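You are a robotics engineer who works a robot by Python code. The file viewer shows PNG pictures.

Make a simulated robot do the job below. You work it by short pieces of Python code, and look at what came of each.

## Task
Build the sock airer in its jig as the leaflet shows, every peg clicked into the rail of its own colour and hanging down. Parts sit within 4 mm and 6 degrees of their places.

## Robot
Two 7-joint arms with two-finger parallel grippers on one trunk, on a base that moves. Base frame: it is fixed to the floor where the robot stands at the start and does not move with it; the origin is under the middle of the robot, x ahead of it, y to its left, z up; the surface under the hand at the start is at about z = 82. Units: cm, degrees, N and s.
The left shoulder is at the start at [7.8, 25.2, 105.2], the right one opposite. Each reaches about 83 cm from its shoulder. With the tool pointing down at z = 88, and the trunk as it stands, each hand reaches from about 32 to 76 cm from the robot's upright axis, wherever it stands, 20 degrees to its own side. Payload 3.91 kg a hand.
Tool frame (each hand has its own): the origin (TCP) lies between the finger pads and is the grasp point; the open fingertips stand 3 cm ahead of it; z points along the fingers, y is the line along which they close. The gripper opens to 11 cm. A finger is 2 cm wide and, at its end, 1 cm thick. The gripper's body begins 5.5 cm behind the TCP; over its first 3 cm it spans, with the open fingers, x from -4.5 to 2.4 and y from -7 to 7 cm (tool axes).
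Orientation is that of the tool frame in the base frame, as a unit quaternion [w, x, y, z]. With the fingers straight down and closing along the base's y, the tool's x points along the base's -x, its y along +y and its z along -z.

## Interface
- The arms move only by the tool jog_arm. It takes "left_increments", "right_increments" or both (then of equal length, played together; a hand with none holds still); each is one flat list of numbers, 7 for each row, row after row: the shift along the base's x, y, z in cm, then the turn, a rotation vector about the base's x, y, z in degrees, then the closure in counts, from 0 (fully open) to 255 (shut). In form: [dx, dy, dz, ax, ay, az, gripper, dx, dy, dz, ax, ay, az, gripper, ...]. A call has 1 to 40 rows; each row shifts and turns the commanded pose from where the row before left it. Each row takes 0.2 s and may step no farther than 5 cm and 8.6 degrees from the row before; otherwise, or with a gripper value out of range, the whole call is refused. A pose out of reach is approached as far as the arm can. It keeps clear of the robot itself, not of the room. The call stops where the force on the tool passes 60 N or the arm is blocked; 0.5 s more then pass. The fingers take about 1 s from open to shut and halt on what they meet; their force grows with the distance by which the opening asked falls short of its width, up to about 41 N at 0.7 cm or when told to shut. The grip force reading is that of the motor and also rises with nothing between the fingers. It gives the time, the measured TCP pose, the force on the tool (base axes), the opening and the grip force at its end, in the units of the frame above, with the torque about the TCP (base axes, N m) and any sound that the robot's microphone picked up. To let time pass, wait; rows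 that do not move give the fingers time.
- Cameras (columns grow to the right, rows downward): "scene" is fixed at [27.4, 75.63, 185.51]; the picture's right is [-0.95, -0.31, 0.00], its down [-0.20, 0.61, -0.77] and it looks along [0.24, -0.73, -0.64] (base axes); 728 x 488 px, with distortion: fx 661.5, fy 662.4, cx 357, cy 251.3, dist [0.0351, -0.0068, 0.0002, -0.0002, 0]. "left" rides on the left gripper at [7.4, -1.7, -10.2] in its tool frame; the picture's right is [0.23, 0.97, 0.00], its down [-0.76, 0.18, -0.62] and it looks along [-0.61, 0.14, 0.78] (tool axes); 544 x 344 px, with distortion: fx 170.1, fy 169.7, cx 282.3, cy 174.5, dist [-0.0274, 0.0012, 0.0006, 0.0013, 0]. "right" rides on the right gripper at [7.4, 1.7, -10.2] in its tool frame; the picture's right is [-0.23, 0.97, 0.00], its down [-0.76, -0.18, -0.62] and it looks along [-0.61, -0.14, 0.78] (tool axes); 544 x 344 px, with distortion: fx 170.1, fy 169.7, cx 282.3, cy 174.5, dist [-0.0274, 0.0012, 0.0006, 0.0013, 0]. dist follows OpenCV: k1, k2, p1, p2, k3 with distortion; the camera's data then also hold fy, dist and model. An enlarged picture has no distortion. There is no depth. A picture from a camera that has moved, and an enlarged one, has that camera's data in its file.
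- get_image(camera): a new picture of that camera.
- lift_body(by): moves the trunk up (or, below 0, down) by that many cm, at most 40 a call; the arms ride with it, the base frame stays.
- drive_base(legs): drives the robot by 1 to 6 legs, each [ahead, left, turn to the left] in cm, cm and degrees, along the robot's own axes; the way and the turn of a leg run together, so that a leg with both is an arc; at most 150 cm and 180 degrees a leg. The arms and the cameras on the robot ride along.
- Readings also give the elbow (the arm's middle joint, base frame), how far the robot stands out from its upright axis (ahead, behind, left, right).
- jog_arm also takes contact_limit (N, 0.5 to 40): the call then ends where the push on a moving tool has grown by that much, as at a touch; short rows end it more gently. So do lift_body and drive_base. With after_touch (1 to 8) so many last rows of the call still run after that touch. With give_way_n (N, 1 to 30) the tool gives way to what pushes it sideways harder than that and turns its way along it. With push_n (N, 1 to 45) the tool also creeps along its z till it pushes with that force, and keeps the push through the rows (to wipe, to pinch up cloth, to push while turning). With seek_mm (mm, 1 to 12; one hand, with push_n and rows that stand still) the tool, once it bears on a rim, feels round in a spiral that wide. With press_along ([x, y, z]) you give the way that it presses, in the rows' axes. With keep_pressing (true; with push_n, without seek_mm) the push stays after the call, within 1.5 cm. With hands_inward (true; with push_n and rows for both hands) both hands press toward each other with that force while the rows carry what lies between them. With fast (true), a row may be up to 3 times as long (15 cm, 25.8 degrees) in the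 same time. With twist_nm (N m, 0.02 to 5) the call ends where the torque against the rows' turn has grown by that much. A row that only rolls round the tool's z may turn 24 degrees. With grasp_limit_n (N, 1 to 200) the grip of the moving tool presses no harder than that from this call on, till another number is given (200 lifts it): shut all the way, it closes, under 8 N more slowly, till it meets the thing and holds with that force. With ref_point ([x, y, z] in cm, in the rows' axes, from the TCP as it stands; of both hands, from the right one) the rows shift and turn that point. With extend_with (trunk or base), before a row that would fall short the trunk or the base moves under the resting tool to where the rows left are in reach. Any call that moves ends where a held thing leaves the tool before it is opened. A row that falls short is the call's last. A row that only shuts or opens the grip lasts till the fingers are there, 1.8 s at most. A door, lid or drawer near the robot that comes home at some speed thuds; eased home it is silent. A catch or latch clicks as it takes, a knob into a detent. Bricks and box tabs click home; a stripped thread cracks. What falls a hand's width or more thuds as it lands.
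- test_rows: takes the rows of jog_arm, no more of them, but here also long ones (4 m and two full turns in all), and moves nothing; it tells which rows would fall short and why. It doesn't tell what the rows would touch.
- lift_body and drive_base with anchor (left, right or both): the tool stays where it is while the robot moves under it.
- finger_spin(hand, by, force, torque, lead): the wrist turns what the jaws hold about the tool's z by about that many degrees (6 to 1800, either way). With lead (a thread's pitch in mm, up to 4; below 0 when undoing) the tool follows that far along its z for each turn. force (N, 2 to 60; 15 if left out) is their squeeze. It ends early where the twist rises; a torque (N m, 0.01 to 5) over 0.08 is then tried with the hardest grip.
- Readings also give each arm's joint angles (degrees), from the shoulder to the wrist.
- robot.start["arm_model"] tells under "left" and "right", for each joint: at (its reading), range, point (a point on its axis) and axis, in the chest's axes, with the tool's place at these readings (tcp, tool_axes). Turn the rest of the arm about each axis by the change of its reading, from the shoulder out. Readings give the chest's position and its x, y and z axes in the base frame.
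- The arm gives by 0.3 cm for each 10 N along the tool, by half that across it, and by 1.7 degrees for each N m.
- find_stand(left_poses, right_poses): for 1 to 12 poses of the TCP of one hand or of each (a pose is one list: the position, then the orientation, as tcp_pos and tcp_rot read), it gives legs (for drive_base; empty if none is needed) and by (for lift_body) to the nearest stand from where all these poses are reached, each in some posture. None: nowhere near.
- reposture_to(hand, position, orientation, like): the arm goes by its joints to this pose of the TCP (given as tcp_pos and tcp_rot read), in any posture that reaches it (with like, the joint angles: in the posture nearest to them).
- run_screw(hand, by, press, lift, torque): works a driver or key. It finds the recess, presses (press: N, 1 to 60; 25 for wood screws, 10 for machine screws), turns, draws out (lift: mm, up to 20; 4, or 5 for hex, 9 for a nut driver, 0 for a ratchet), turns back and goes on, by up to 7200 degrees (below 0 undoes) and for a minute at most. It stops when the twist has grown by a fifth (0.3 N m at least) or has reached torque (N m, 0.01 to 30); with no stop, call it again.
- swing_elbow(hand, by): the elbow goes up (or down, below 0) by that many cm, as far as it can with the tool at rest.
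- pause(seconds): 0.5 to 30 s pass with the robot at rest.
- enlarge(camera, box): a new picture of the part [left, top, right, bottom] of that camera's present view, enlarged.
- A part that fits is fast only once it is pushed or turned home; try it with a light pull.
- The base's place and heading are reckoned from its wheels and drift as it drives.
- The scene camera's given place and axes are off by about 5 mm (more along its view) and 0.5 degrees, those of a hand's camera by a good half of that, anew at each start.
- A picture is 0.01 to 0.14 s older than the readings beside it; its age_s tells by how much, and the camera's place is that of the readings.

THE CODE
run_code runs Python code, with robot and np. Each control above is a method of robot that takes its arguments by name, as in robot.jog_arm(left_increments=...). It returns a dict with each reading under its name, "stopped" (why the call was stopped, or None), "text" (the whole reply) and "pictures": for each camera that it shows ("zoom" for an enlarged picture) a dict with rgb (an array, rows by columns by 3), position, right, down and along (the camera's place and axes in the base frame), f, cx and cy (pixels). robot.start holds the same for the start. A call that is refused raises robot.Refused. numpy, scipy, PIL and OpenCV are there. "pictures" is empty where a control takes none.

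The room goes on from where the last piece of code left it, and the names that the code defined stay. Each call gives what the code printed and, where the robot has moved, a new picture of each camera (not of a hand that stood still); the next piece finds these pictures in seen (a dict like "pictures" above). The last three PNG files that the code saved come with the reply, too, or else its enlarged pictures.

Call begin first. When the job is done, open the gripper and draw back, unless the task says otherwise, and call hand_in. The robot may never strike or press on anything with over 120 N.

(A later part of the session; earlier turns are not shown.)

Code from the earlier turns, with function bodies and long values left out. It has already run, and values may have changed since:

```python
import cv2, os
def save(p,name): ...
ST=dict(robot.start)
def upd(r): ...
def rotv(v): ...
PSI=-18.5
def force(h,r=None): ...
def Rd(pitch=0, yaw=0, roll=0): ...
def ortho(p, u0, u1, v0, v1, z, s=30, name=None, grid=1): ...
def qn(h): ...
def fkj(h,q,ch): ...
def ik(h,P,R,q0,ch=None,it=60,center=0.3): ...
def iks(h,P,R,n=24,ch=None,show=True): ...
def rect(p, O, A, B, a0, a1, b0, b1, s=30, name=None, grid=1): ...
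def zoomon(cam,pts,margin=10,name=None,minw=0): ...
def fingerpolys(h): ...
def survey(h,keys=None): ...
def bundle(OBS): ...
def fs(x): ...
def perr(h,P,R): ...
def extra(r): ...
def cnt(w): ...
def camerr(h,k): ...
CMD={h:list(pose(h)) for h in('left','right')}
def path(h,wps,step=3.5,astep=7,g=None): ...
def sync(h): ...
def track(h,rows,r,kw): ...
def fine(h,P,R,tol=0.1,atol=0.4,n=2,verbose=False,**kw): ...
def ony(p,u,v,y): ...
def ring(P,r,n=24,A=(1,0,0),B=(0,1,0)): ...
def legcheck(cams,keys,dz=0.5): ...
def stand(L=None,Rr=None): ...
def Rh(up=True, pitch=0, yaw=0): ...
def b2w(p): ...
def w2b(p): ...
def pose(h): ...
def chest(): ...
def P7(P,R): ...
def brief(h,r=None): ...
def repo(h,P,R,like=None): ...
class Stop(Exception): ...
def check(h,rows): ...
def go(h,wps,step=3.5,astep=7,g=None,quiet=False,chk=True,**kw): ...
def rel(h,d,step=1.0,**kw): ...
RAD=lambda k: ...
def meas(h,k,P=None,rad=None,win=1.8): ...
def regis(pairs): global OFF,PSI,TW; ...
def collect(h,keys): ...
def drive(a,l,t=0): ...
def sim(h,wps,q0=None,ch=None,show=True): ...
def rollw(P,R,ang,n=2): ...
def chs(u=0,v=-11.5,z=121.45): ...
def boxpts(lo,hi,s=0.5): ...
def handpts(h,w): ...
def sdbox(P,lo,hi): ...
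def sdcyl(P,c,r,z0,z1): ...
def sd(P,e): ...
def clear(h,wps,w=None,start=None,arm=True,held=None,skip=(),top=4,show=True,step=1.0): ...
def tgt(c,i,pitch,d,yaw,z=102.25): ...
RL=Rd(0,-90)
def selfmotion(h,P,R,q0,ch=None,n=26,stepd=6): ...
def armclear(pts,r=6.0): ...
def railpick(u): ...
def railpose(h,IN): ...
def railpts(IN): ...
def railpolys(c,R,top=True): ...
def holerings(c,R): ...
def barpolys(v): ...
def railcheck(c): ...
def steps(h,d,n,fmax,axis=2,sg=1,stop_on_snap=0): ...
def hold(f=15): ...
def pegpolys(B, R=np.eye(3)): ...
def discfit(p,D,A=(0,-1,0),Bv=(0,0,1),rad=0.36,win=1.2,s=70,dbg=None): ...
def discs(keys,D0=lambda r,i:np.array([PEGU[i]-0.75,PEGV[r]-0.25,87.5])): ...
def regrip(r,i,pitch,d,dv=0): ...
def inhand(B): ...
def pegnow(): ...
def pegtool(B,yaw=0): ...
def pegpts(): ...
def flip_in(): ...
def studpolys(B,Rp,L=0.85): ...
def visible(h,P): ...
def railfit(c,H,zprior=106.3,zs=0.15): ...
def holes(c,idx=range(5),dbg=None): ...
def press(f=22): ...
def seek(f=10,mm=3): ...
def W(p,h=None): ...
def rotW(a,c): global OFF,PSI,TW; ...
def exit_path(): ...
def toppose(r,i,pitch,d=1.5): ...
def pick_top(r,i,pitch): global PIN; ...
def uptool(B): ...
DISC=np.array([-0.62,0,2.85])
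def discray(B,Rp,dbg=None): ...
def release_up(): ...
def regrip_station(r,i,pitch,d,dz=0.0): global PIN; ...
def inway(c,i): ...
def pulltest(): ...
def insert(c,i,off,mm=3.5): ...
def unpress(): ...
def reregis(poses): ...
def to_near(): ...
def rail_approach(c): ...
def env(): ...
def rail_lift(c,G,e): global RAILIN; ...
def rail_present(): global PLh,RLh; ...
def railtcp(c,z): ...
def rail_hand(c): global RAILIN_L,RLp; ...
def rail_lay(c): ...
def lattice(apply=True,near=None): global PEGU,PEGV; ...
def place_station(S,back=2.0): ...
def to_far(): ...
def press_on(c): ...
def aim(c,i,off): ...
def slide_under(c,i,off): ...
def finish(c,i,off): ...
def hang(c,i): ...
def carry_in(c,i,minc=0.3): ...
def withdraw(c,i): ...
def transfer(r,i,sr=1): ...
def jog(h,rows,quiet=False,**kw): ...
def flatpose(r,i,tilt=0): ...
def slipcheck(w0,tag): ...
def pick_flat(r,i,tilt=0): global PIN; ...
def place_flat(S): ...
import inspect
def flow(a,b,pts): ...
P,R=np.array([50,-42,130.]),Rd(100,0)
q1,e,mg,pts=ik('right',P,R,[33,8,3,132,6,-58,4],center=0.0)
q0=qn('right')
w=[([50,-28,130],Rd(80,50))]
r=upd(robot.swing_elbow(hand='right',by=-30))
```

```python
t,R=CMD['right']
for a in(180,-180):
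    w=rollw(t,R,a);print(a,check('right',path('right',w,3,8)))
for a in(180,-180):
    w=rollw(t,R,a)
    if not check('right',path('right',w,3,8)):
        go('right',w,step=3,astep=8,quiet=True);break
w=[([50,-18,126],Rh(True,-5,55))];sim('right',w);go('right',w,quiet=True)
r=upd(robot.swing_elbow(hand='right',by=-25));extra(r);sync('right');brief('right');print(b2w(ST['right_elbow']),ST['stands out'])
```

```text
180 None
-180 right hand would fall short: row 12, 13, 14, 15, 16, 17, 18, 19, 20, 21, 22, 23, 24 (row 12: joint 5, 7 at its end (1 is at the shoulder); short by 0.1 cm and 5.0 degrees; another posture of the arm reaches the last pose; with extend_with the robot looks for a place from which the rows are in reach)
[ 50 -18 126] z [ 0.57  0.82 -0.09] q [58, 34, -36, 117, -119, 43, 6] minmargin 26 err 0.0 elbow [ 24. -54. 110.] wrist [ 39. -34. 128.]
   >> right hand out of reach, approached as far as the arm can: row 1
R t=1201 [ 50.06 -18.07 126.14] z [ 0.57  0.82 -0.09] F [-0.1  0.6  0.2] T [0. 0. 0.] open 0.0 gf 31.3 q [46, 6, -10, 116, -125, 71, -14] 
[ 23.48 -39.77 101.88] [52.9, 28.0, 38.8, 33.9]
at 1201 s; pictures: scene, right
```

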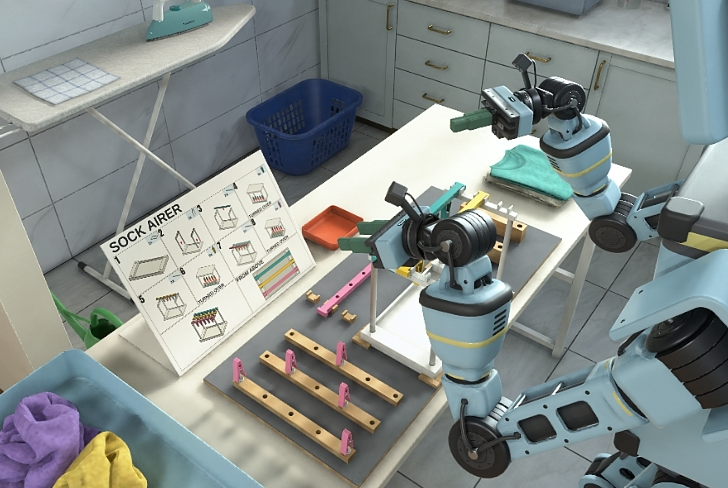

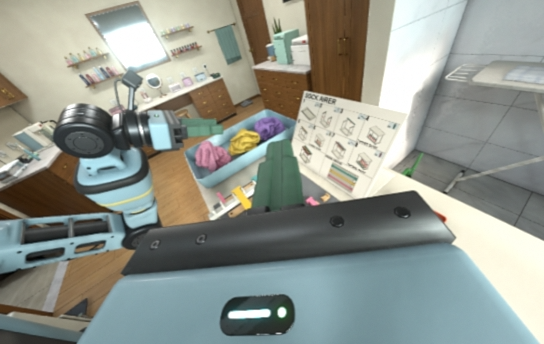

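```python
print(b2w(list(ST['robot x, y, heading'][:2])+[0]),ST['robot x, y, heading'][2]-PSI)
STAND0=list(ST['robot x, y, heading'])
drive(-12,0,0)
drive(0,0,80)
print(pose('left')[0],pose('right')[0],b2w(ST['left_elbow']),b2w(ST['right_elbow']))
```

```text
[  0.24 -11.75   0.  ] 0.21126199979601168
[-15.1, -7.49, -18.8] None [-11.65 -11.82   0.  ] -0.08873800020398903
[-15.06, -7.32, 61.1] None [-11.66 -11.64   0.  ] 79.81126199979602
[-27.75  41.74 119.92] [  3.77  36.35 126.23] [-40.29  14.24 100.49] [ 20.51   6.4  101.95]
at 1207 s; pictures: scene, right, left
```

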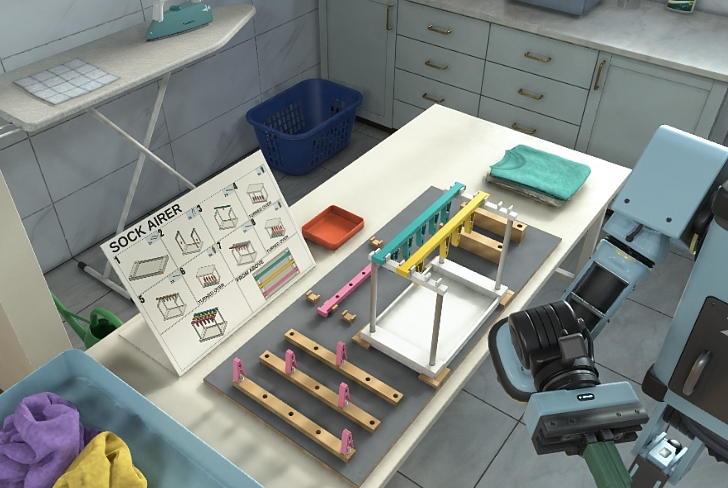

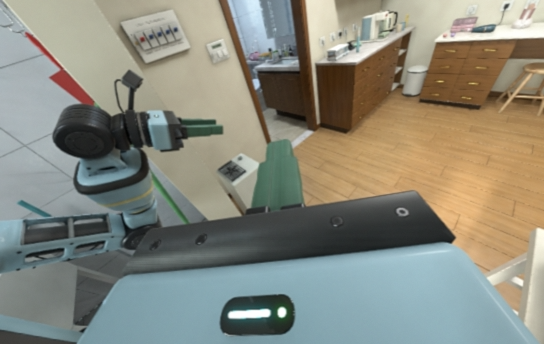

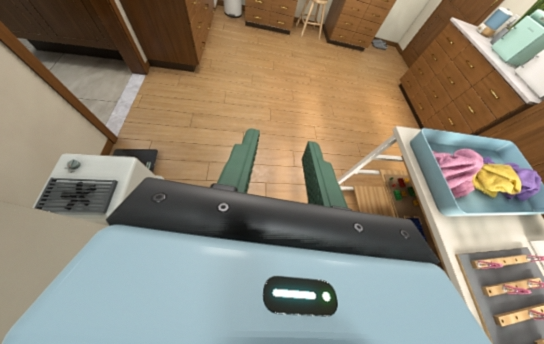

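```python
def base():
    x,y,h=ST['robot x, y, heading'];return b2w([x,y,0]),h-PSI
def RW(a,l,z):
    b,h=base();return b+rotv([0,0,h])@np.array([a,l,0.])+[0,0,z]
def toR(P):
    b,h=base();return rotv([0,0,-h])@(np.array(P)-b)
def state():
    c,Rc=chest();print('base',base()[0][:2].round(1),round(base()[1],1),'chest(R)',toR(c).round(1),'pitch',round(np.degrees(np.arcsin(-Rc[2,0])),1),'out',ST['stands out'],'travel',ST['trunk travel left (down, up)'])
    for h in('left','right'): print('  ',h,'tcp',pose(h)[0].round(1),'elbow',b2w(ST[h+'_elbow']).round(1),'q',qn(h).round())
H=base()[1]
wl=[(RW(52,20,100),Rh(True,-40,H))];wr=[(RW(52,-8,104),Rh(True,-35,H+25))]
sim('left',wl);sim('right',wr)
print(check('left',path('left',wl)),check('right',path('right',wr)))
```

```text
[-22.15  43.08 100.  ] z [ 0.14  0.75 -0.64] q [42, 35, -46, 114, 12, -78, -128] minmargin 15 err 0.0 elbow [-50.  14. 104.] wrist [-25.  29. 112.]
[  5.41  38.12 104.  ] z [-0.21  0.79 -0.57] q [39, 19, -37, 112, -162, 72, 23] minmargin 2 err 0.0 elbow [ 26.   1. 100.] wrist [  9.  23. 115.]
None None
at 1207 s; pictures: scene
```

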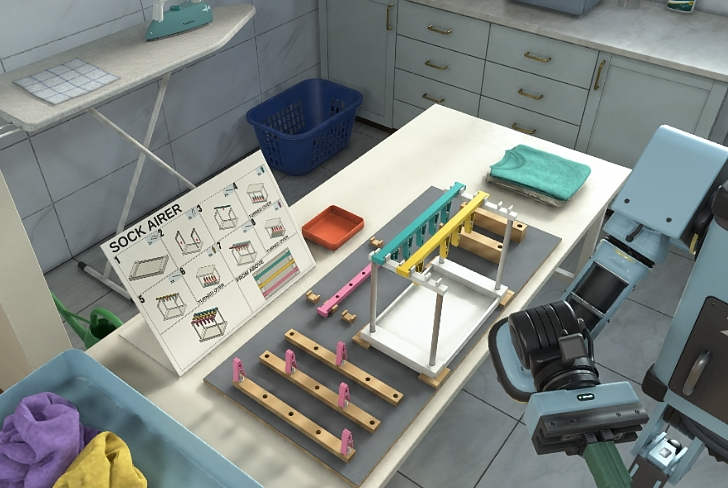

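```python
t,R=CMD['left']
for a in(90,-90):
    w=rollw(t,R,a);print(a,check('left',path('left',w,3,8)));sim('left',w[-1:])
```

```text
90 None
[-27.75  41.74 119.92] z [ 0.16  0.89 -0.42] q [133, 56, -127, 130, 31, -62, -172] minmargin 0 err 0.6 elbow [-59.  15. 137.] wrist [-31.  25. 128.]
-90 None
[-27.75  41.74 119.92] z [ 0.16  0.89 -0.42] q [41, 14, -8, 130, 8, -97, -75] minmargin 14 err 0.0 elbow [-41.  14. 101.] wrist [-31.  25. 128.]
at 1207 s; pictures: scene
```

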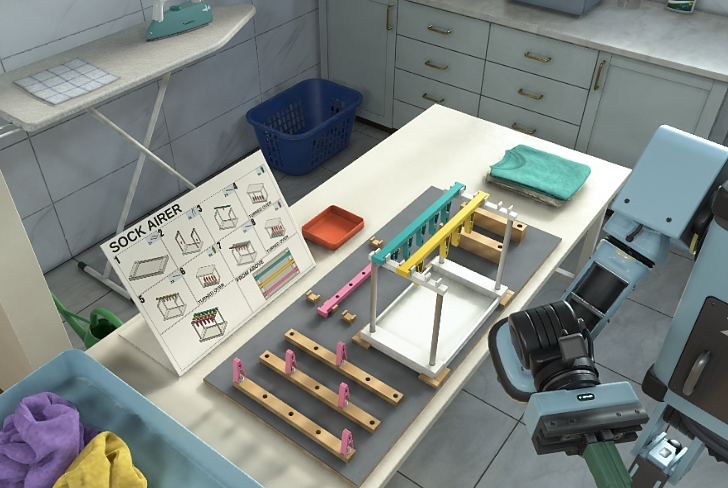

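```python
w=rollw(t,R,-90);go('left',w,step=3,astep=8,quiet=True,contact_limit=15);state()
R=CMD['left'][1]
go('left',[(RW(58,22,110),R)],step=3,quiet=True,contact_limit=15)
R=CMD['right'][1]
go('right',[(RW(56,-6,116),R)],step=3,quiet=True,contact_limit=15);state()
def lift(by,**kw):
    r=upd(robot.lift_body(by=by,**kw));extra(r);sync('left');sync('right');state()
lift(-10,contact_limit=15)
```

```text
base [-11.7 -11.6] 79.7 chest(R) [ -1.8  -0.1 126.2] pitch 7.0 out [53.7, 28.0, 35.3, 34.0] travel [-51.4, 0.1]
   left tcp [-27.5  41.7 120. ] elbow [-26.9  12.3 100.2] q [  40.  -11.    6.  130.   -6.  -98. -102.]
   right tcp [  3.9  36.3 126.1] elbow [ 20.4   6.4 102.1] q [  46.    6.  -10.  116. -125.   71.  -14.]
base [-11.7 -11.6] 79.7 chest(R) [ -1.8  -0.1 126.2] pitch 7.0 out [62.0, 28.0, 32.2, 33.4] travel [-51.4, 0.1]
   left tcp [-22.9  49.3 110. ] elbow [-28.7   9.3  97.8] q [ 33.  -8.   1. 111.  -6. -72. -94.]
   right tcp [  4.2  42.5 116. ] elbow [19.4  4.  99.9] q [  40.    5.  -11.  100. -118.   58.  -34.]
base [-11.7 -11.6] 79.7 chest(R) [  4.2  -0.  116. ] pitch 25.4 out [62.1, 28.5, 40.1, 41.5] travel [-41.4, 10.1]
   left tcp [-22.8  49.2 100.1] elbow [-40.7  15.5  86.7] q [ 49.  16. -17. 123.   1. -80. -68.]
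   right tcp [  4.1  42.2 106. ] elbow [26.7  6.1 89. ] q [  56.   18.  -21.  114. -120.   50.  -17.]
at 1228 s; pictures: scene, right, left
```

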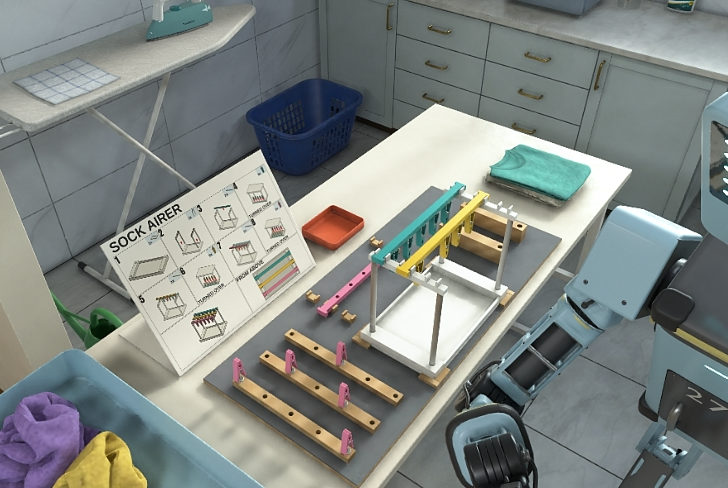

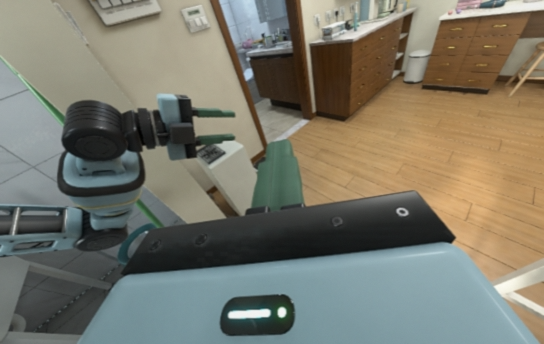

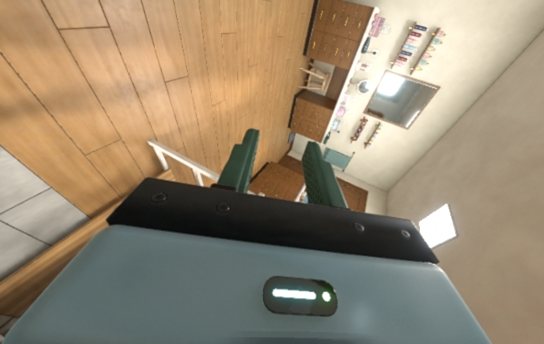

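```python
drive(-12,5,0)
for h in('right','left'):
    r=upd(robot.swing_elbow(hand=h,by=-4));extra(r);sync(h)
state()
lift(-10,contact_limit=15)
```

```text
[-24.44, -14.73, 61.3] None [-18.17 -21.67   0.  ] 80.011261999796
   >> left hand out of reach, approached as far as the arm can: row 1
base [-18.2 -21.7] 80.0 chest(R) [  3.8   0.  115.9] pitch 25.4 out [62.1, 28.5, 32.5, 31.0] travel [-41.4, 10.0]
   left tcp [-29.6  38.9 100.1] elbow [-41.4   2.9  85.2] q [ 47.   4.  -8. 124.  -3. -80. -81.]
   right tcp [ -2.6  31.8 105.9] elbow [10.7 -4.1 86.3] q [  51.    1.   -8.  114. -125.   66.  -30.]
base [-18.2 -21.7] 80.0 chest(R) [  5.8   0.1 106.2] pitch 32.9 out [62.1, 31.3, 43.8, 40.1] travel [-31.4, 20.0]
   left tcp [-29.7  38.9  90.1] elbow [-50.2   6.7  77.7] q [ 57.  22. -21. 127.   2. -81. -61.]
   right tcp [-2.7 31.8 96. ] elbow [19.2 -3.5 77.6] q [  60.   16.  -19.  118. -122.   54.  -18.]
at 1239 s; pictures: scene, right, left
```

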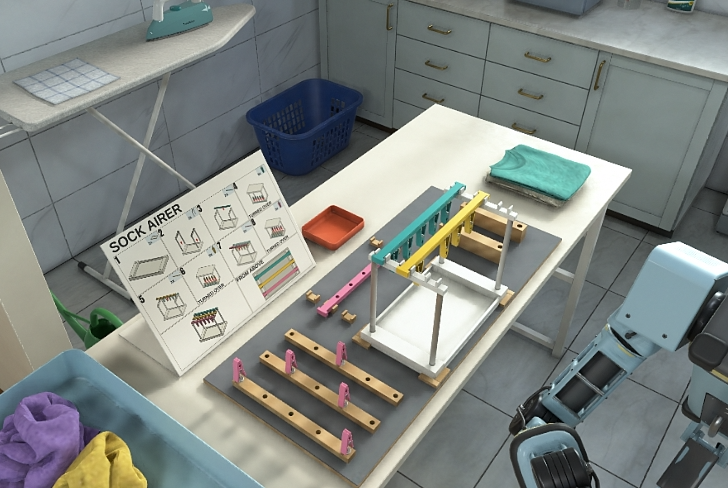

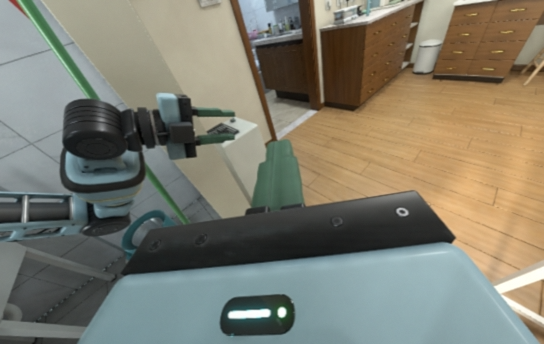

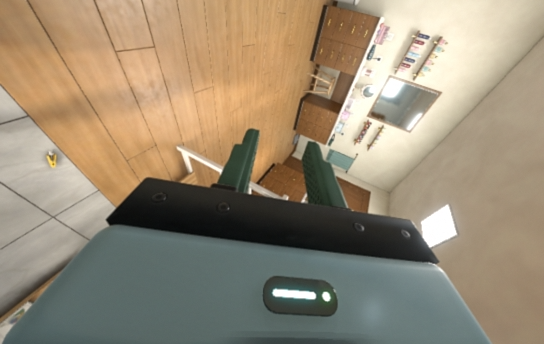

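```python
def tuck(by=-4):
    for h in('right','left'):
        r=upd(robot.swing_elbow(hand=h,by=by));sync(h)
for k in range(2):
    tuck(-4);print(ST['stands out'])
    lift(-10,contact_limit=15)
    if ST['stopped'] or b2w(ST['left_elbow'])[0]<-54 or b2w(ST['right_elbow'])[0]>23: break
```

```text
[62.1, 31.3, 34.8, 33.4]
base [-18.2 -21.7] 80.0 chest(R) [ 7.8  0.1 96.8] pitch 38.2 out [62.1, 32.3, 45.0, 40.8] travel [-21.4, 30.0]
   left tcp [-29.7  39.   80.1] elbow [-51.4   8.   67.8] q [ 60.  24. -22. 131.   2. -82. -58.]
   right tcp [-2.8 31.8 86. ] elbow [19.6 -2.9 67.7] q [  62.   17.  -19.  122. -124.   54.  -16.]
[62.1, 32.3, 32.1, 35.3]
base [-18.2 -21.7] 80.0 chest(R) [10.9 -0.  86.1] pitch 44.1 out [62.1, 32.2, 43.8, 40.3] travel [-11.4, 40.0]
   left tcp [-29.6  39.   70.1] elbow [-50.3   9.6  55.7] q [ 63.  22. -19. 137.   1. -87. -61.]
   right tcp [-2.7 31.9 76. ] elbow [19.7 -1.2 55.7] q [  66.   16.  -18.  129. -127.   58.  -12.]
at 1257 s; pictures: scene, right, left
```

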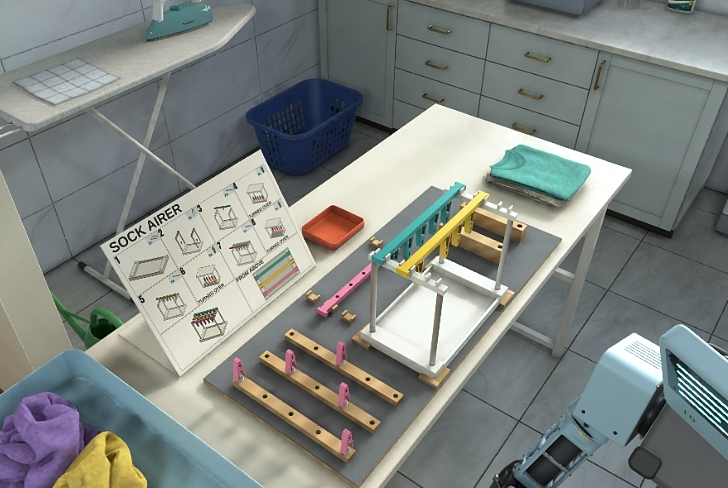

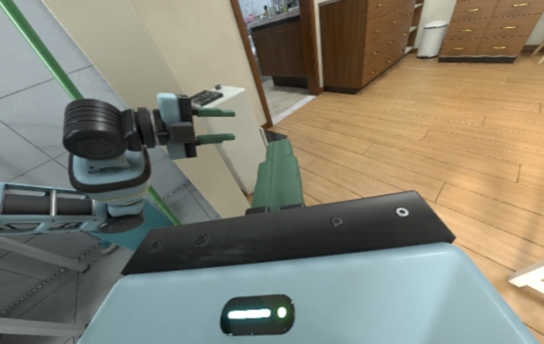

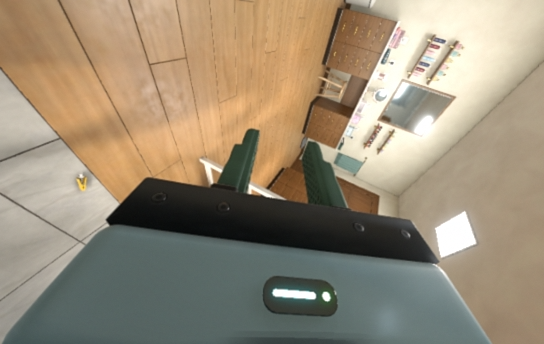

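```python
p=zoomon('left',[[13.9,34.25,0.6]],0,minw=90)
ortho(p,6,22,26,42,1.0,40,name='a.png',grid=1)
H=base()[1]
wl=[(RW(50,25,45),rotv([0,0,H])@rotv([0,-25,0])@RL)]
sim('left',wl);print(check('left',path('left',wl)))
for yaw in(H,H-45,H-90):
    wr=[(RW(55,-10,60),Rh(True,-40,H+30)),(RW(45,-18,40),Rh(True,-85,yaw))]
    sim('right',wr);print(check('right',path('right',wr)))
```

```text
[-34.14  31.87  45.  ] z [ 0.07  0.42 -0.91] q [46, 30, -22, 120, 16, -87, -57] minmargin 7 err 0.0 elbow [-56.   1.  55.] wrist [-36.  24.  62.]
None
[ 1.2  30.72 60.  ] z [-0.26  0.72 -0.64] q [63, 22, -32, 128, -160, 79, 17] minmargin 4 err 0.0 elbow [22. -4. 56.] wrist [ 6. 17. 72.]
[ 7.34 19.49 40.  ] z [ 0.02  0.09 -1.  ] q [71, 38, -61, 112, -143, 89, 60] minmargin 4 err 0.0 elbow [29. -4. 60.] wrist [ 7. 18. 59.]
None
[ 1.2  30.72 60.  ] z [-0.26  0.72 -0.64] q [63, 22, -32, 128, -160, 79, 17] minmargin 4 err 0.0 elbow [22. -4. 56.] wrist [ 6. 17. 72.]
[ 7.34 19.49 40.  ] z [ 0.07  0.05 -1.  ] q [78, 38, -69, 110, -140, 90, 110] minmargin 0 err 0.4 elbow [30. -1. 62.] wrist [ 6. 19. 59.]
None
[ 1.2  30.72 60.  ] z [-0.26  0.72 -0.64] q [63, 22, -32, 128, -160, 79, 17] minmargin 4 err 0.0 elbow [22. -4. 56.] wrist [ 6. 17. 72.]
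[ 7.34 19.49 40.  ] z [ 0.09 -0.02 -1.  ] q [82, 37, -73, 108, -135, 91, 155] minmargin 0 err 1.6 elbow [30.  1. 63.] wrist [ 6. 20. 59.]
None
at 1257 s; pictures: scene, a.png
```

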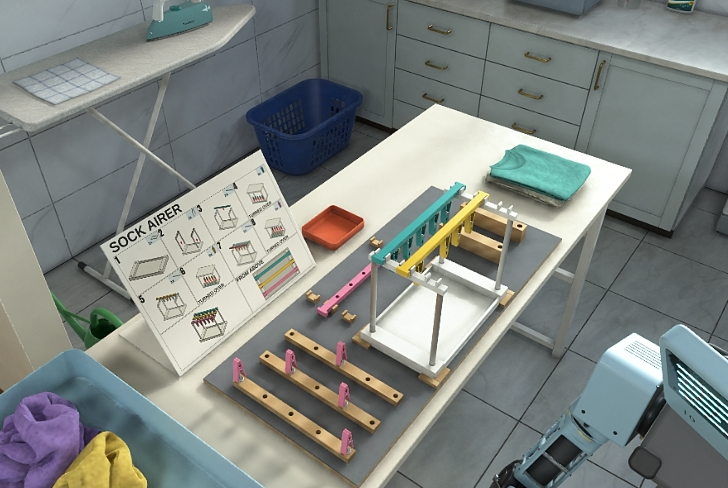

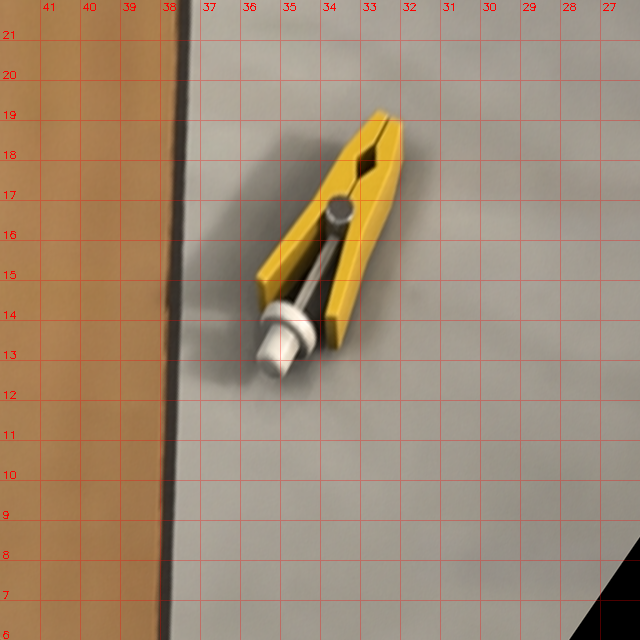

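```python
wl=[(RW(56,20,50),rotv([0,0,H])@rotv([0,-45,0])@RL)];sim('left',wl)
go('left',wl,step=3,astep=6,quiet=True,contact_limit=15)
wr=[(RW(56,-8,56),Rh(True,-30,H+40))];sim('right',wr)
go('right',wr,step=3,astep=6,quiet=True,contact_limit=15);state()
tuck(-3)
lift(-11,contact_limit=15)
```

```text
[-28.17  36.91  50.  ] z [ 0.12  0.7  -0.71] q [50, 22, -26, 120, -1, -76, -56] minmargin 8 err 0.0 elbow [-51.   3.  54.] wrist [-30.  24.  63.]
[-0.6  32.06 56.  ] z [-0.43  0.75 -0.5 ] q [52, 17, -25, 120, -153, 59, -6] minmargin 11 err 0.0 elbow [18. -8. 53.] wrist [ 8. 18. 65.]
base [-18.2 -21.7] 80.0 chest(R) [11.  -0.  86.1] pitch 44.1 out [60.7, 32.1, 43.0, 39.6] travel [-11.4, 40.0]
   left tcp [-28.   36.8  49.9] elbow [-50.5   2.3  53.2] q [ 49.  21. -26. 120.  -2. -76. -57.]
   right tcp [-0.5 32.1 55.9] elbow [17.3 -8.8 52.7] q [  51.   15.  -23.  120. -152.   60.   -8.]
base [-18.2 -21.7] 80.0 chest(R) [13.8  0.  76. ] pitch 47.6 out [60.5, 30.9, 43.7, 38.6] travel [-0.4, 51.0]
   left tcp [-28.2  36.7  38.9] elbow [-51.    2.5  42.9] q [ 48.  22. -26. 124.  -4. -75. -56.]
   right tcp [-0.4 32.1 45. ] elbow [16.4 -9.2 42. ] q [  49.   14.  -22.  124. -154.   60.  -11.]
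at 1284 s; pictures: scene, right, left
```

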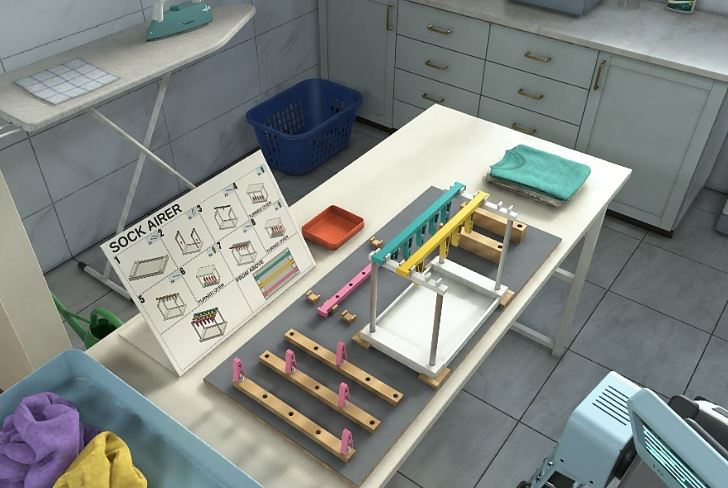

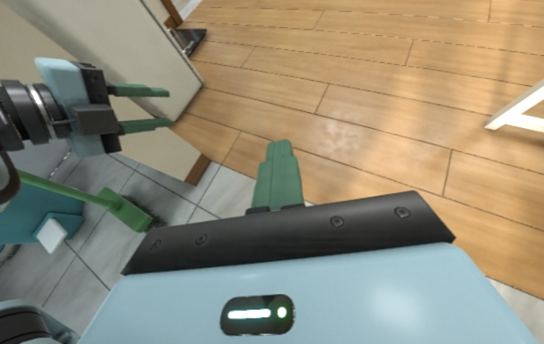

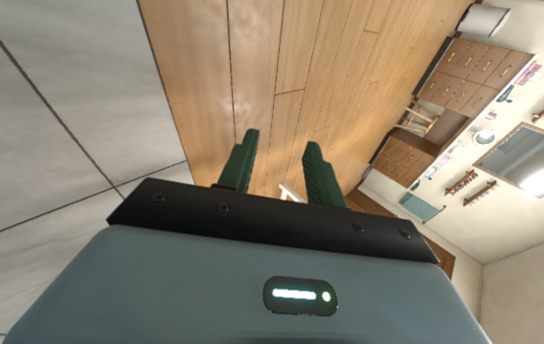

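```python
c,Rc=chest();cR=toR(c);RcR=rotv([0,0,-base()[1]])@Rc
def chest_at(u,v,h): return np.array([u,v,0.])+rotv([0,0,h])@cR,rotv([0,0,h])@RcR
G=np.array([17.2,33.2,3.1]);Rg=Rh(True,-90,-26)
for u,v,h in((-11,7,62),(-11,12,70),(-11,10,80),(-12,2,70)):
    ch=chest_at(u,v,h);print((u,v,h),'shoulder',(ch[0]+ch[1]@[2,-25.2,0]).round())
    for z in(0,15): iks('right',G+[0,0,z],Rg,ch=ch,n=16)
```

```text
(-11, 7, 62) shoulder [18.  8. 75.]
right [17.2 33.2  3.1] z [ 0. -0. -1.] x [ 0.9  -0.44  0.  ]
    margin 28 [46, 5, -36, 62, 3, -57, -57] elbow [20.  9. 41.]
    margin 9 [64, 16, -79, 62, -155, 52, 150] elbow [29. 14. 43.]
    margin 1 [92, 7, -140, 62, -131, 32, -171] elbow [30. 27. 49.]
right [17.2 33.2 18.1] z [ 0. -0. -1.] x [ 0.9  -0.44  0.  ]
    margin 28 [37, 12, -35, 102, 3, -87, -56] elbow [21.  3. 42.]
    margin 12 [111, 19, -135, 102, -137, 51, -160] elbow [39. 29. 58.]
    margin 6 [59, 29, -67, 102, -158, 80, 152] elbow [34.  8. 45.]
(-11, 12, 70) shoulder [18. 18. 75.]
right [17.2 33.2  3.1] z [ 0. -0. -1.] x [ 0.9  -0.44  0.  ]
    margin 50 [51, 27, -69, 74, 16, -51, -24] elbow [31. 16. 44.]
    margin 32 [31, 9, -25, 74, 2, -55, -58] elbow [19. 10. 42.]
    margin 11 [86, 21, -132, 74, -153, 37, -156] elbow [33. 31. 48.]
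right [17.2 33.2 18.1] z [ 0. -0. -1.] x [ 0.9  -0.44  0.  ]
    margin 31 [21, 15, -23, 113, 2, -82, -57] elbow [21.  3. 44.]
    margin 31 [51, 42, -68, 113, 19, -74, -16] elbow [38. 13. 48.]
    margin 11 [100, 36, -130, 113, -153, 58, -155] elbow [42. 31. 56.]
(-11, 10, 80) shoulder [16. 20. 75.]
right [17.2 33.2  3.1] z [ 0. -0. -1.] x [ 0.9  -0.44  0.  ]
    margin 58 [58, 35, -85, 77, 20, -44, -3] elbow [34. 23. 46.]
    margin 52 [40, 29, -52, 77, 14, -50, -27] elbow [30. 16. 44.]
    margin 33 [26, 10, -16, 77, 3, -53, -58] elbow [19. 10. 43.]
    margin 5 [81, 30, -125, 77, -159, 36, -151] elbow [33. 33. 48.]
right [17.2 33.2 18.1] z [ 0. -0. -1.] x [ 0.9  -0.44  0.  ]
    margin 29 [15, 17, -15, 115, 5, -79, -53] elbow [22.  4. 46.]
    margin 29 [53, 51, -73, 115, 20, -68, -3] elbow [41. 19. 51.]
    margin 6 [92, 47, -122, 115, -158, 57, -154] elbow [42. 32. 56.]
(-12, 2, 70) shoulder [17.  8. 75.]
right [17.2 33.2  3.1] z [ 0. -0. -1.] x [ 0.9  -0.44  0.  ]
    margin 38 [55, 15, -53, 60, 19, -54, -43] elbow [25. 11. 42.]
    margin 27 [46, 4, -26, 60, 4, -57, -60] elbow [18.  9. 41.]
    margin 0 [94, 11, -139, 60, -126, 28, -172] elbow [29. 27. 50.]
right [17.2 33.2 18.1] z [ 0. -0. -1.] x [ 0.9  -0.44  0.  ]
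    margin 28 [38, 13, -28, 101, 7, -87, -55] elbow [22.  3. 42.]
    margin 10 [112, 26, -133, 101, -135, 48, -162] elbow [38. 28. 59.]
    margin 9 [57, 32, -58, 101, -155, 79, 151] elbow [33.  8. 45.]
at 1284 s; pictures: none, as the robot has not moved
```

```python
def fkpose(h,q):
    p,Rr,pts,J=fkj(h,np.array(q,float),chest());return p,Rr
qa=qn('right').copy();qa[5]=20
P,R=fkpose('right',qa);print(P)
go('right',[(P,R)],step=3,astep=6,quiet=True);print(qn('right'))
qb=np.array([45,8,-20,118,5,-35,-80.]);P,R=fkpose('right',qb);print(P,R[:,2],R[:,0])
q0=qn('right')
for s in np.linspace(0,1,5): print(fkpose('right',q0+s*(qb-q0))[0].round())
repo('right',P,R,like=qb)
r=upd(robot.swing_elbow(hand='left',by=-3));sync('left');state()
```

```text
[ 0.5  35.08 57.7 ]
[  47.2    8.8  -18.4  124.3 -145.3   22.7  -23. ]
[ 2.97 36.36 46.3 ] [-0.2   0.96 -0.21] [ 0.98  0.17 -0.14]
[ 1. 35. 58.]
[ 1. 34. 62.]
[ 5. 35. 61.]
[ 7. 37. 54.]
[ 3. 36. 46.]
R t=1290 [ 3.05 36.4  46.31] z [-0.2   0.96 -0.21] F [-0.1 -0.1 -0.6] T [-0.    0.01 -0.01] open 0.0 gf 31.6 q [45, 8, -20, 118, 5, -35, -80] 
base [-18.2 -21.7] 80.0 chest(R) [13.8 -0.  76. ] pitch 47.6 out [64.6, 30.9, 36.7, 35.2] travel [-0.4, 51.0]
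   left tcp [-28.2  36.7  38.9] elbow [-45.6  -1.   41.5] q [ 43.  11. -17. 124.  -6. -74. -69.]
   right tcp [ 3.1 36.4 46.3] elbow [ 13.1 -10.9  41.3] q [ 45.   8. -20. 118.   5. -35. -80.]
at 1291 s; pictures: scene, right
```

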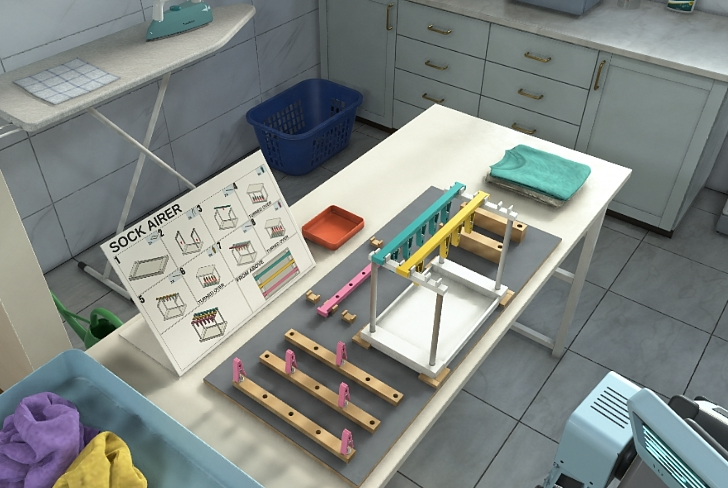

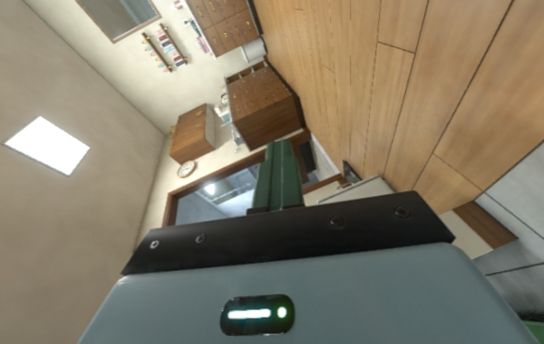

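```python
r=upd(robot.drive_base(legs=[[12,-2.5,-4],[13,0,-4]],contact_limit=15));extra(r);sync('left');sync('right');state()
w=[([16,45,32],rotv([35,0,0])@Rh(True,-90,-10)),([16,34,18],Rg)]
sim('right',w);print(check('right',path('right',w)))
```

```text
base [-9.7  2.2] 72.2 chest(R) [13.7 -0.  76. ] pitch 47.6 out [64.6, 30.9, 36.8, 35.2] travel [-0.4, 51.0]
   left tcp [-11.8  61.4  38.8] elbow [-34.2  26.   41.8] q [ 43.  11. -17. 124.  -6. -74. -69.]
   right tcp [19.2 56.8 46.3] elbow [22.8  8.6 41.4] q [ 45.   8. -20. 118.   5. -35. -80.]
[16 45 32] z [ 0.    0.57 -0.82] q [37, 9, -26, 120, -3, -72, -69] minmargin 22 err 0.0 elbow [21.  4. 42.] wrist [16. 34. 48.]
[16 34 18] z [ 0. -0. -1.] q [36, 8, -26, 101, 1, -87, -55] minmargin 26 err 0.0 elbow [21.  4. 42.] wrist [16. 34. 37.]
None
at 1297 s; pictures: scene, right, left
```

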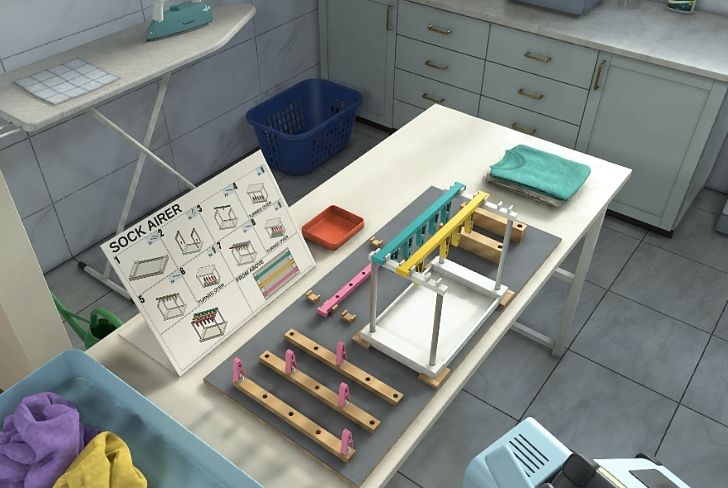

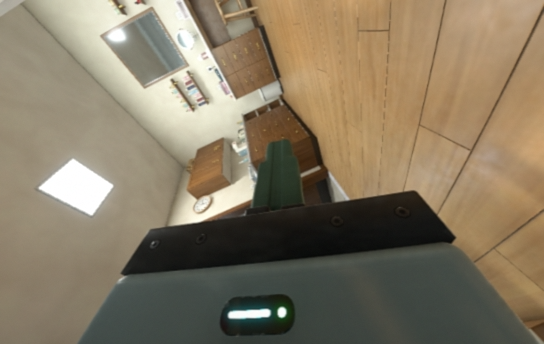

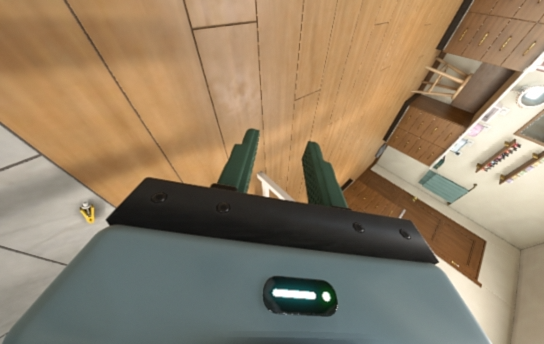

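```python
go('right',w,g=cnt(4.5),step=3,astep=6,quiet=True,contact_limit=12);state()
upd(robot.pause(seconds=0.6))
p=zoomon('right',[[16.5,33.5,0.6]],0,minw=100);a=ortho(p,11,22,28,39,1.2,55,grid=1)
p2=zoomon('left',[[16.5,33.5,0.6]],0,minw=90);b=ortho(p2,11,22,28,39,1.2,55,grid=1)
save(np.hstack([a,b]),'a.png');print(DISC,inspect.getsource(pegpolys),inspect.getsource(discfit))
```

```text
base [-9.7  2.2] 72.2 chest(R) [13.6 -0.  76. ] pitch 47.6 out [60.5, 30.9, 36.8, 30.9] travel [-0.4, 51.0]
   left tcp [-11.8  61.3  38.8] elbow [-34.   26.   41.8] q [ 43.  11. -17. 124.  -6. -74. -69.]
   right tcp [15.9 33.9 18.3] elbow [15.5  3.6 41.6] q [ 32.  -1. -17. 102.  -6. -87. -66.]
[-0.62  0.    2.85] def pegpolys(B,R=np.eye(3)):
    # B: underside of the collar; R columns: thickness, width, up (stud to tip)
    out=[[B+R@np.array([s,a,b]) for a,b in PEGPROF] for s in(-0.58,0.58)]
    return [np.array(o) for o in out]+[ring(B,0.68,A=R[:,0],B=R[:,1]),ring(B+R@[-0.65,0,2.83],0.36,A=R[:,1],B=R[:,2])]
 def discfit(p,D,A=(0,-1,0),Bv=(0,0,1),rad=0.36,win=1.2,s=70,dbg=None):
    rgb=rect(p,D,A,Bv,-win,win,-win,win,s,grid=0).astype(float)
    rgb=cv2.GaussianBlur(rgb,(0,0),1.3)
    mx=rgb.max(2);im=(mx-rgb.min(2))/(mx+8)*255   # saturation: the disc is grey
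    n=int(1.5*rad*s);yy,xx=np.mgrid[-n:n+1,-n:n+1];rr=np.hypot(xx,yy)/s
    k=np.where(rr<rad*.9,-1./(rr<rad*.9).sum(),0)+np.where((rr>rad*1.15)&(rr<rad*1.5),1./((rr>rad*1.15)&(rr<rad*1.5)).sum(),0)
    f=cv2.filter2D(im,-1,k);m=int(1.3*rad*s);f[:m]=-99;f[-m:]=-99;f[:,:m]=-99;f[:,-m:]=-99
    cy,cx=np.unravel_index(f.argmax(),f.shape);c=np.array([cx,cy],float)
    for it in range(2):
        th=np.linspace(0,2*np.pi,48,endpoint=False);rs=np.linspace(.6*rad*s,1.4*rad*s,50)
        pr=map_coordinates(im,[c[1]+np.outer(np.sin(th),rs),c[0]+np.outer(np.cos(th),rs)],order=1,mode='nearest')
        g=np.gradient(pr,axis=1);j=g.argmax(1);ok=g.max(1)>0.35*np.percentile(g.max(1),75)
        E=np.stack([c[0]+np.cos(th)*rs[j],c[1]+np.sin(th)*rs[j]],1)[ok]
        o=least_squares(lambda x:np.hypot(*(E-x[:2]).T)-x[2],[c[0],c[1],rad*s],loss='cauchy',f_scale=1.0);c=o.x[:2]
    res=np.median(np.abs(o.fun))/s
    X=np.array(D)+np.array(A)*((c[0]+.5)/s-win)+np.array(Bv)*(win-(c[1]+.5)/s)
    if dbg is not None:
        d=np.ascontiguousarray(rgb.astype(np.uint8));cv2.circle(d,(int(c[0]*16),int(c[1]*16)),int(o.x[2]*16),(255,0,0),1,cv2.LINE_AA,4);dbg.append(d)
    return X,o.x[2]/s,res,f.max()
at 1312 s; pictures: scene, right, a.png
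```

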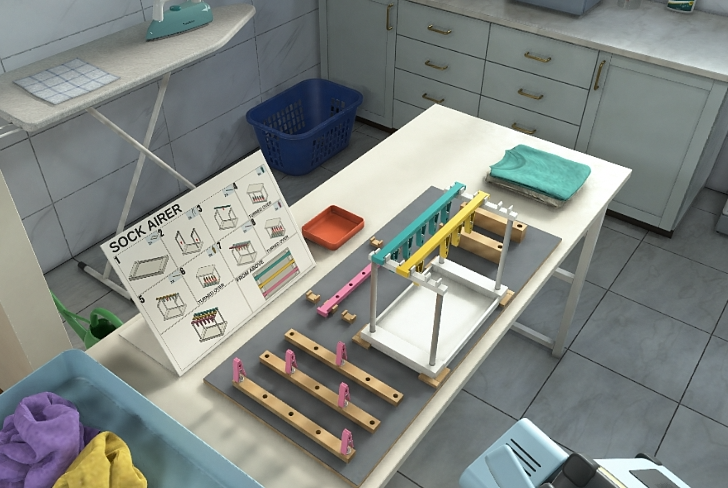

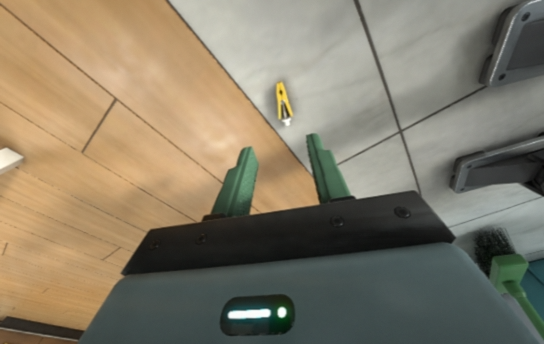

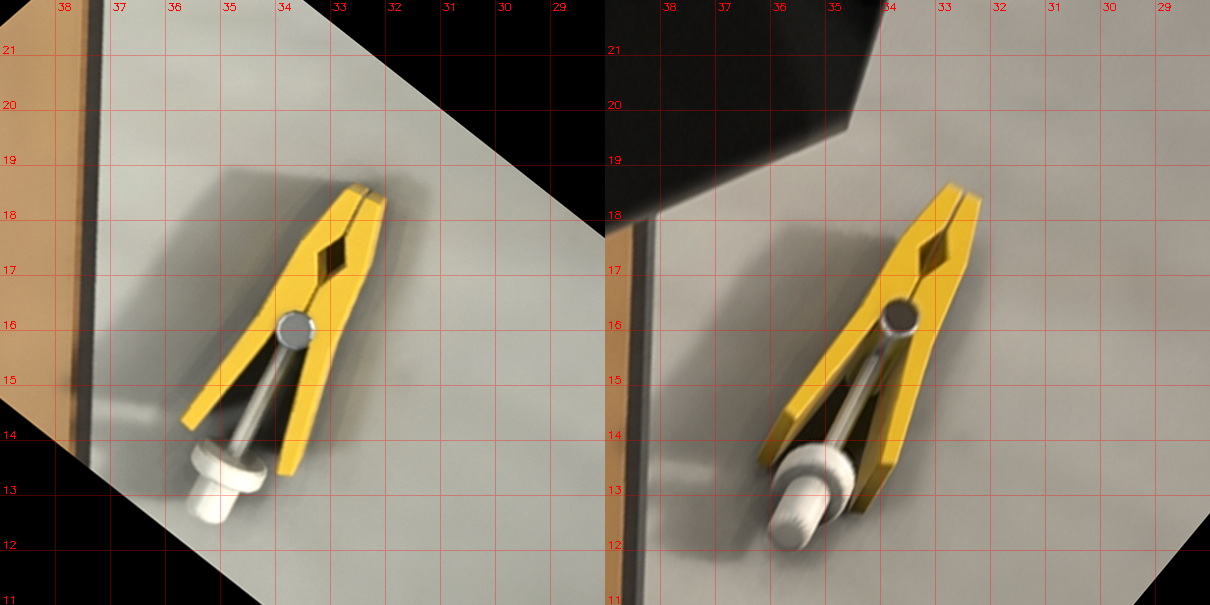

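```python
Rg=Rh(True,-90,-26.8);dr=Rg[:,0];G=np.array([16.0,33.65,0])+0.8*dr
go('right',[(G+[0,0,7],Rg)],g=cnt(3.4),step=2,quiet=True,contact_limit=6);fine('right',G+[0,0,7],Rg,verbose=True);upd(robot.pause(seconds=0.6));state()
D=np.array([16.0,33.65,1.3]);p=zoomon('right',[D],0,minw=110);dbg=[]
X,rad,res,con=discfit(p,D,A=-np.cross([0,0,1],dr),Bv=dr,dbg=dbg);print(X,rad,res,con)
a=rect(p,X*[1,1,0]+[0,0,1.2],-np.cross([0,0,1],dr),dr,-3,3,-4,4,70,grid=1)
save(np.hstack([a,cv2.resize(dbg[0],(a.shape[0],a.shape[0]))]),'a.png')
```

```text
end [-0.1   0.14 -0.02] [0.02 0.23 0.03]
base [-9.7  2.2] 72.2 chest(R) [13.6 -0.  76. ] pitch 47.6 out [60.5, 30.9, 36.8, 30.8] travel [-0.4, 51.0]
   left tcp [-11.8  61.3  38.8] elbow [-34.   26.   41.8] q [ 43.  11. -17. 124.  -6. -74. -69.]
   right tcp [16.8 33.2  7. ] elbow [16.9  6.1 41.3] q [ 38.  -1. -16.  75.  -4. -66. -64.]
[16.1  33.61  1.3 ] 0.3546675946016254 0.007437401597497636 142.03265173128995
at 1319 s; pictures: scene, right, a.png
```

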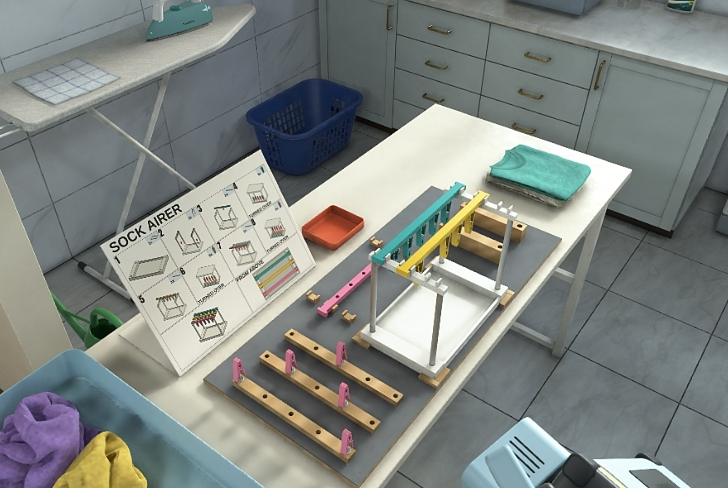

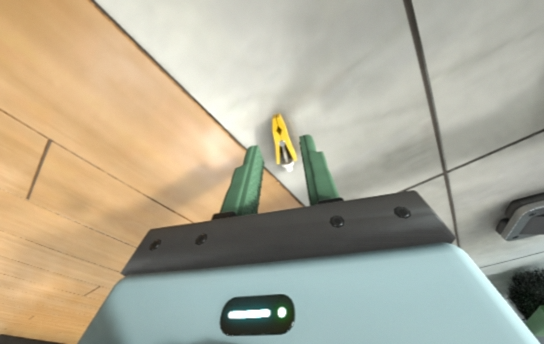

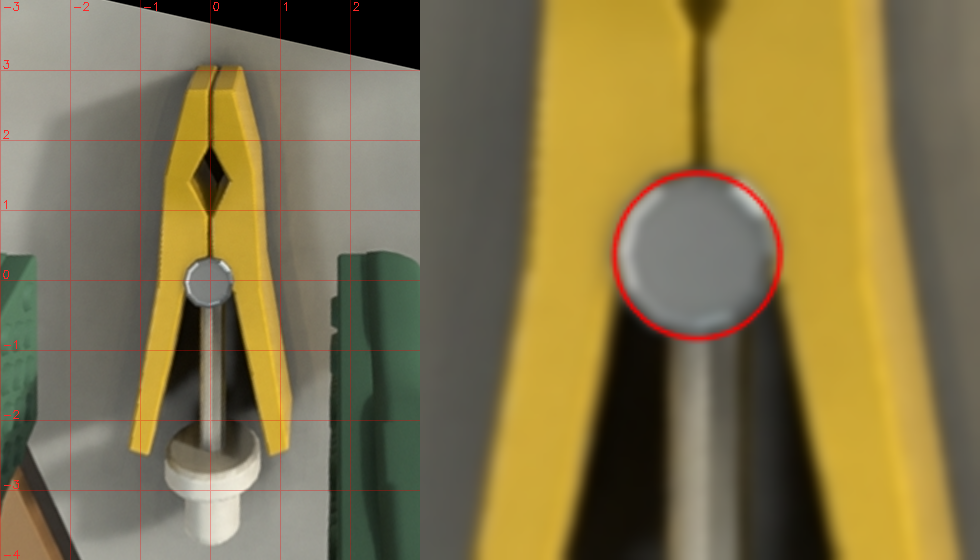

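```python
G=X*[1,1,0]+0.85*dr
go('right',[(G+[0,0,3.7],Rg)],step=1,quiet=True,contact_limit=4);fine('right',G+[0,0,3.7],Rg,verbose=True,tol=0.12)
rel('right',[0,0,-1.0],step=0.12,contact_limit=2.5);sync('right');zt=pose('right')[0][2];print('touch',zt)
rel('right',[0,0,0.15],step=0.15,quiet=True);upd(robot.pause(seconds=0.5));print(pose('right')[0]-G,force('right'))
def rdisc(D,A,Bv,dbg=None):
    p=zoomon('right',[D],0,minw=90);X,rad,res,con=discfit(p,D,A=A,Bv=Bv,win=0.9,dbg=dbg);print('   disc',X-D,round(rad,2),round(res,3),round(con));return X,p
X2,p=rdisc(X,-np.cross([0,0,1],dr),dr);t,R=pose('right');print('in hand',R.T@(X2-t));save(p,'a.png')
```

```text
end [0.04 0.03 0.02] [ 0.33 -0.25  0.03]
   >> stopped in row 8 (right hand): the force on the tool changed by as much as was asked; the commanded pose now lies on the row's line, as far along as the tool got
R t=1323 [16.85 33.25  3.01] z [-0.   -0.01 -1.  ] F [0.9 0.5 0.1] T [-0.02  0.05  0.03] open 3.36 gf 0.1 q [42, -2, -16, 62, -3, -58, -63] stopped in row 8 (right hand): the force on the tool changed by as much as was asked; the commanded pose now lies on the row's line, as far along as the tool got
touch 3.009999999999999
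[0.08 0.12 3.33] [ 0.41 -0.28 -0.8 ]
   disc [-0.12  0.11  0.  ] 0.36 0.007 111
in hand [-1.02  0.09  2.03]
at 1325 s; pictures: scene, right, a.png
```

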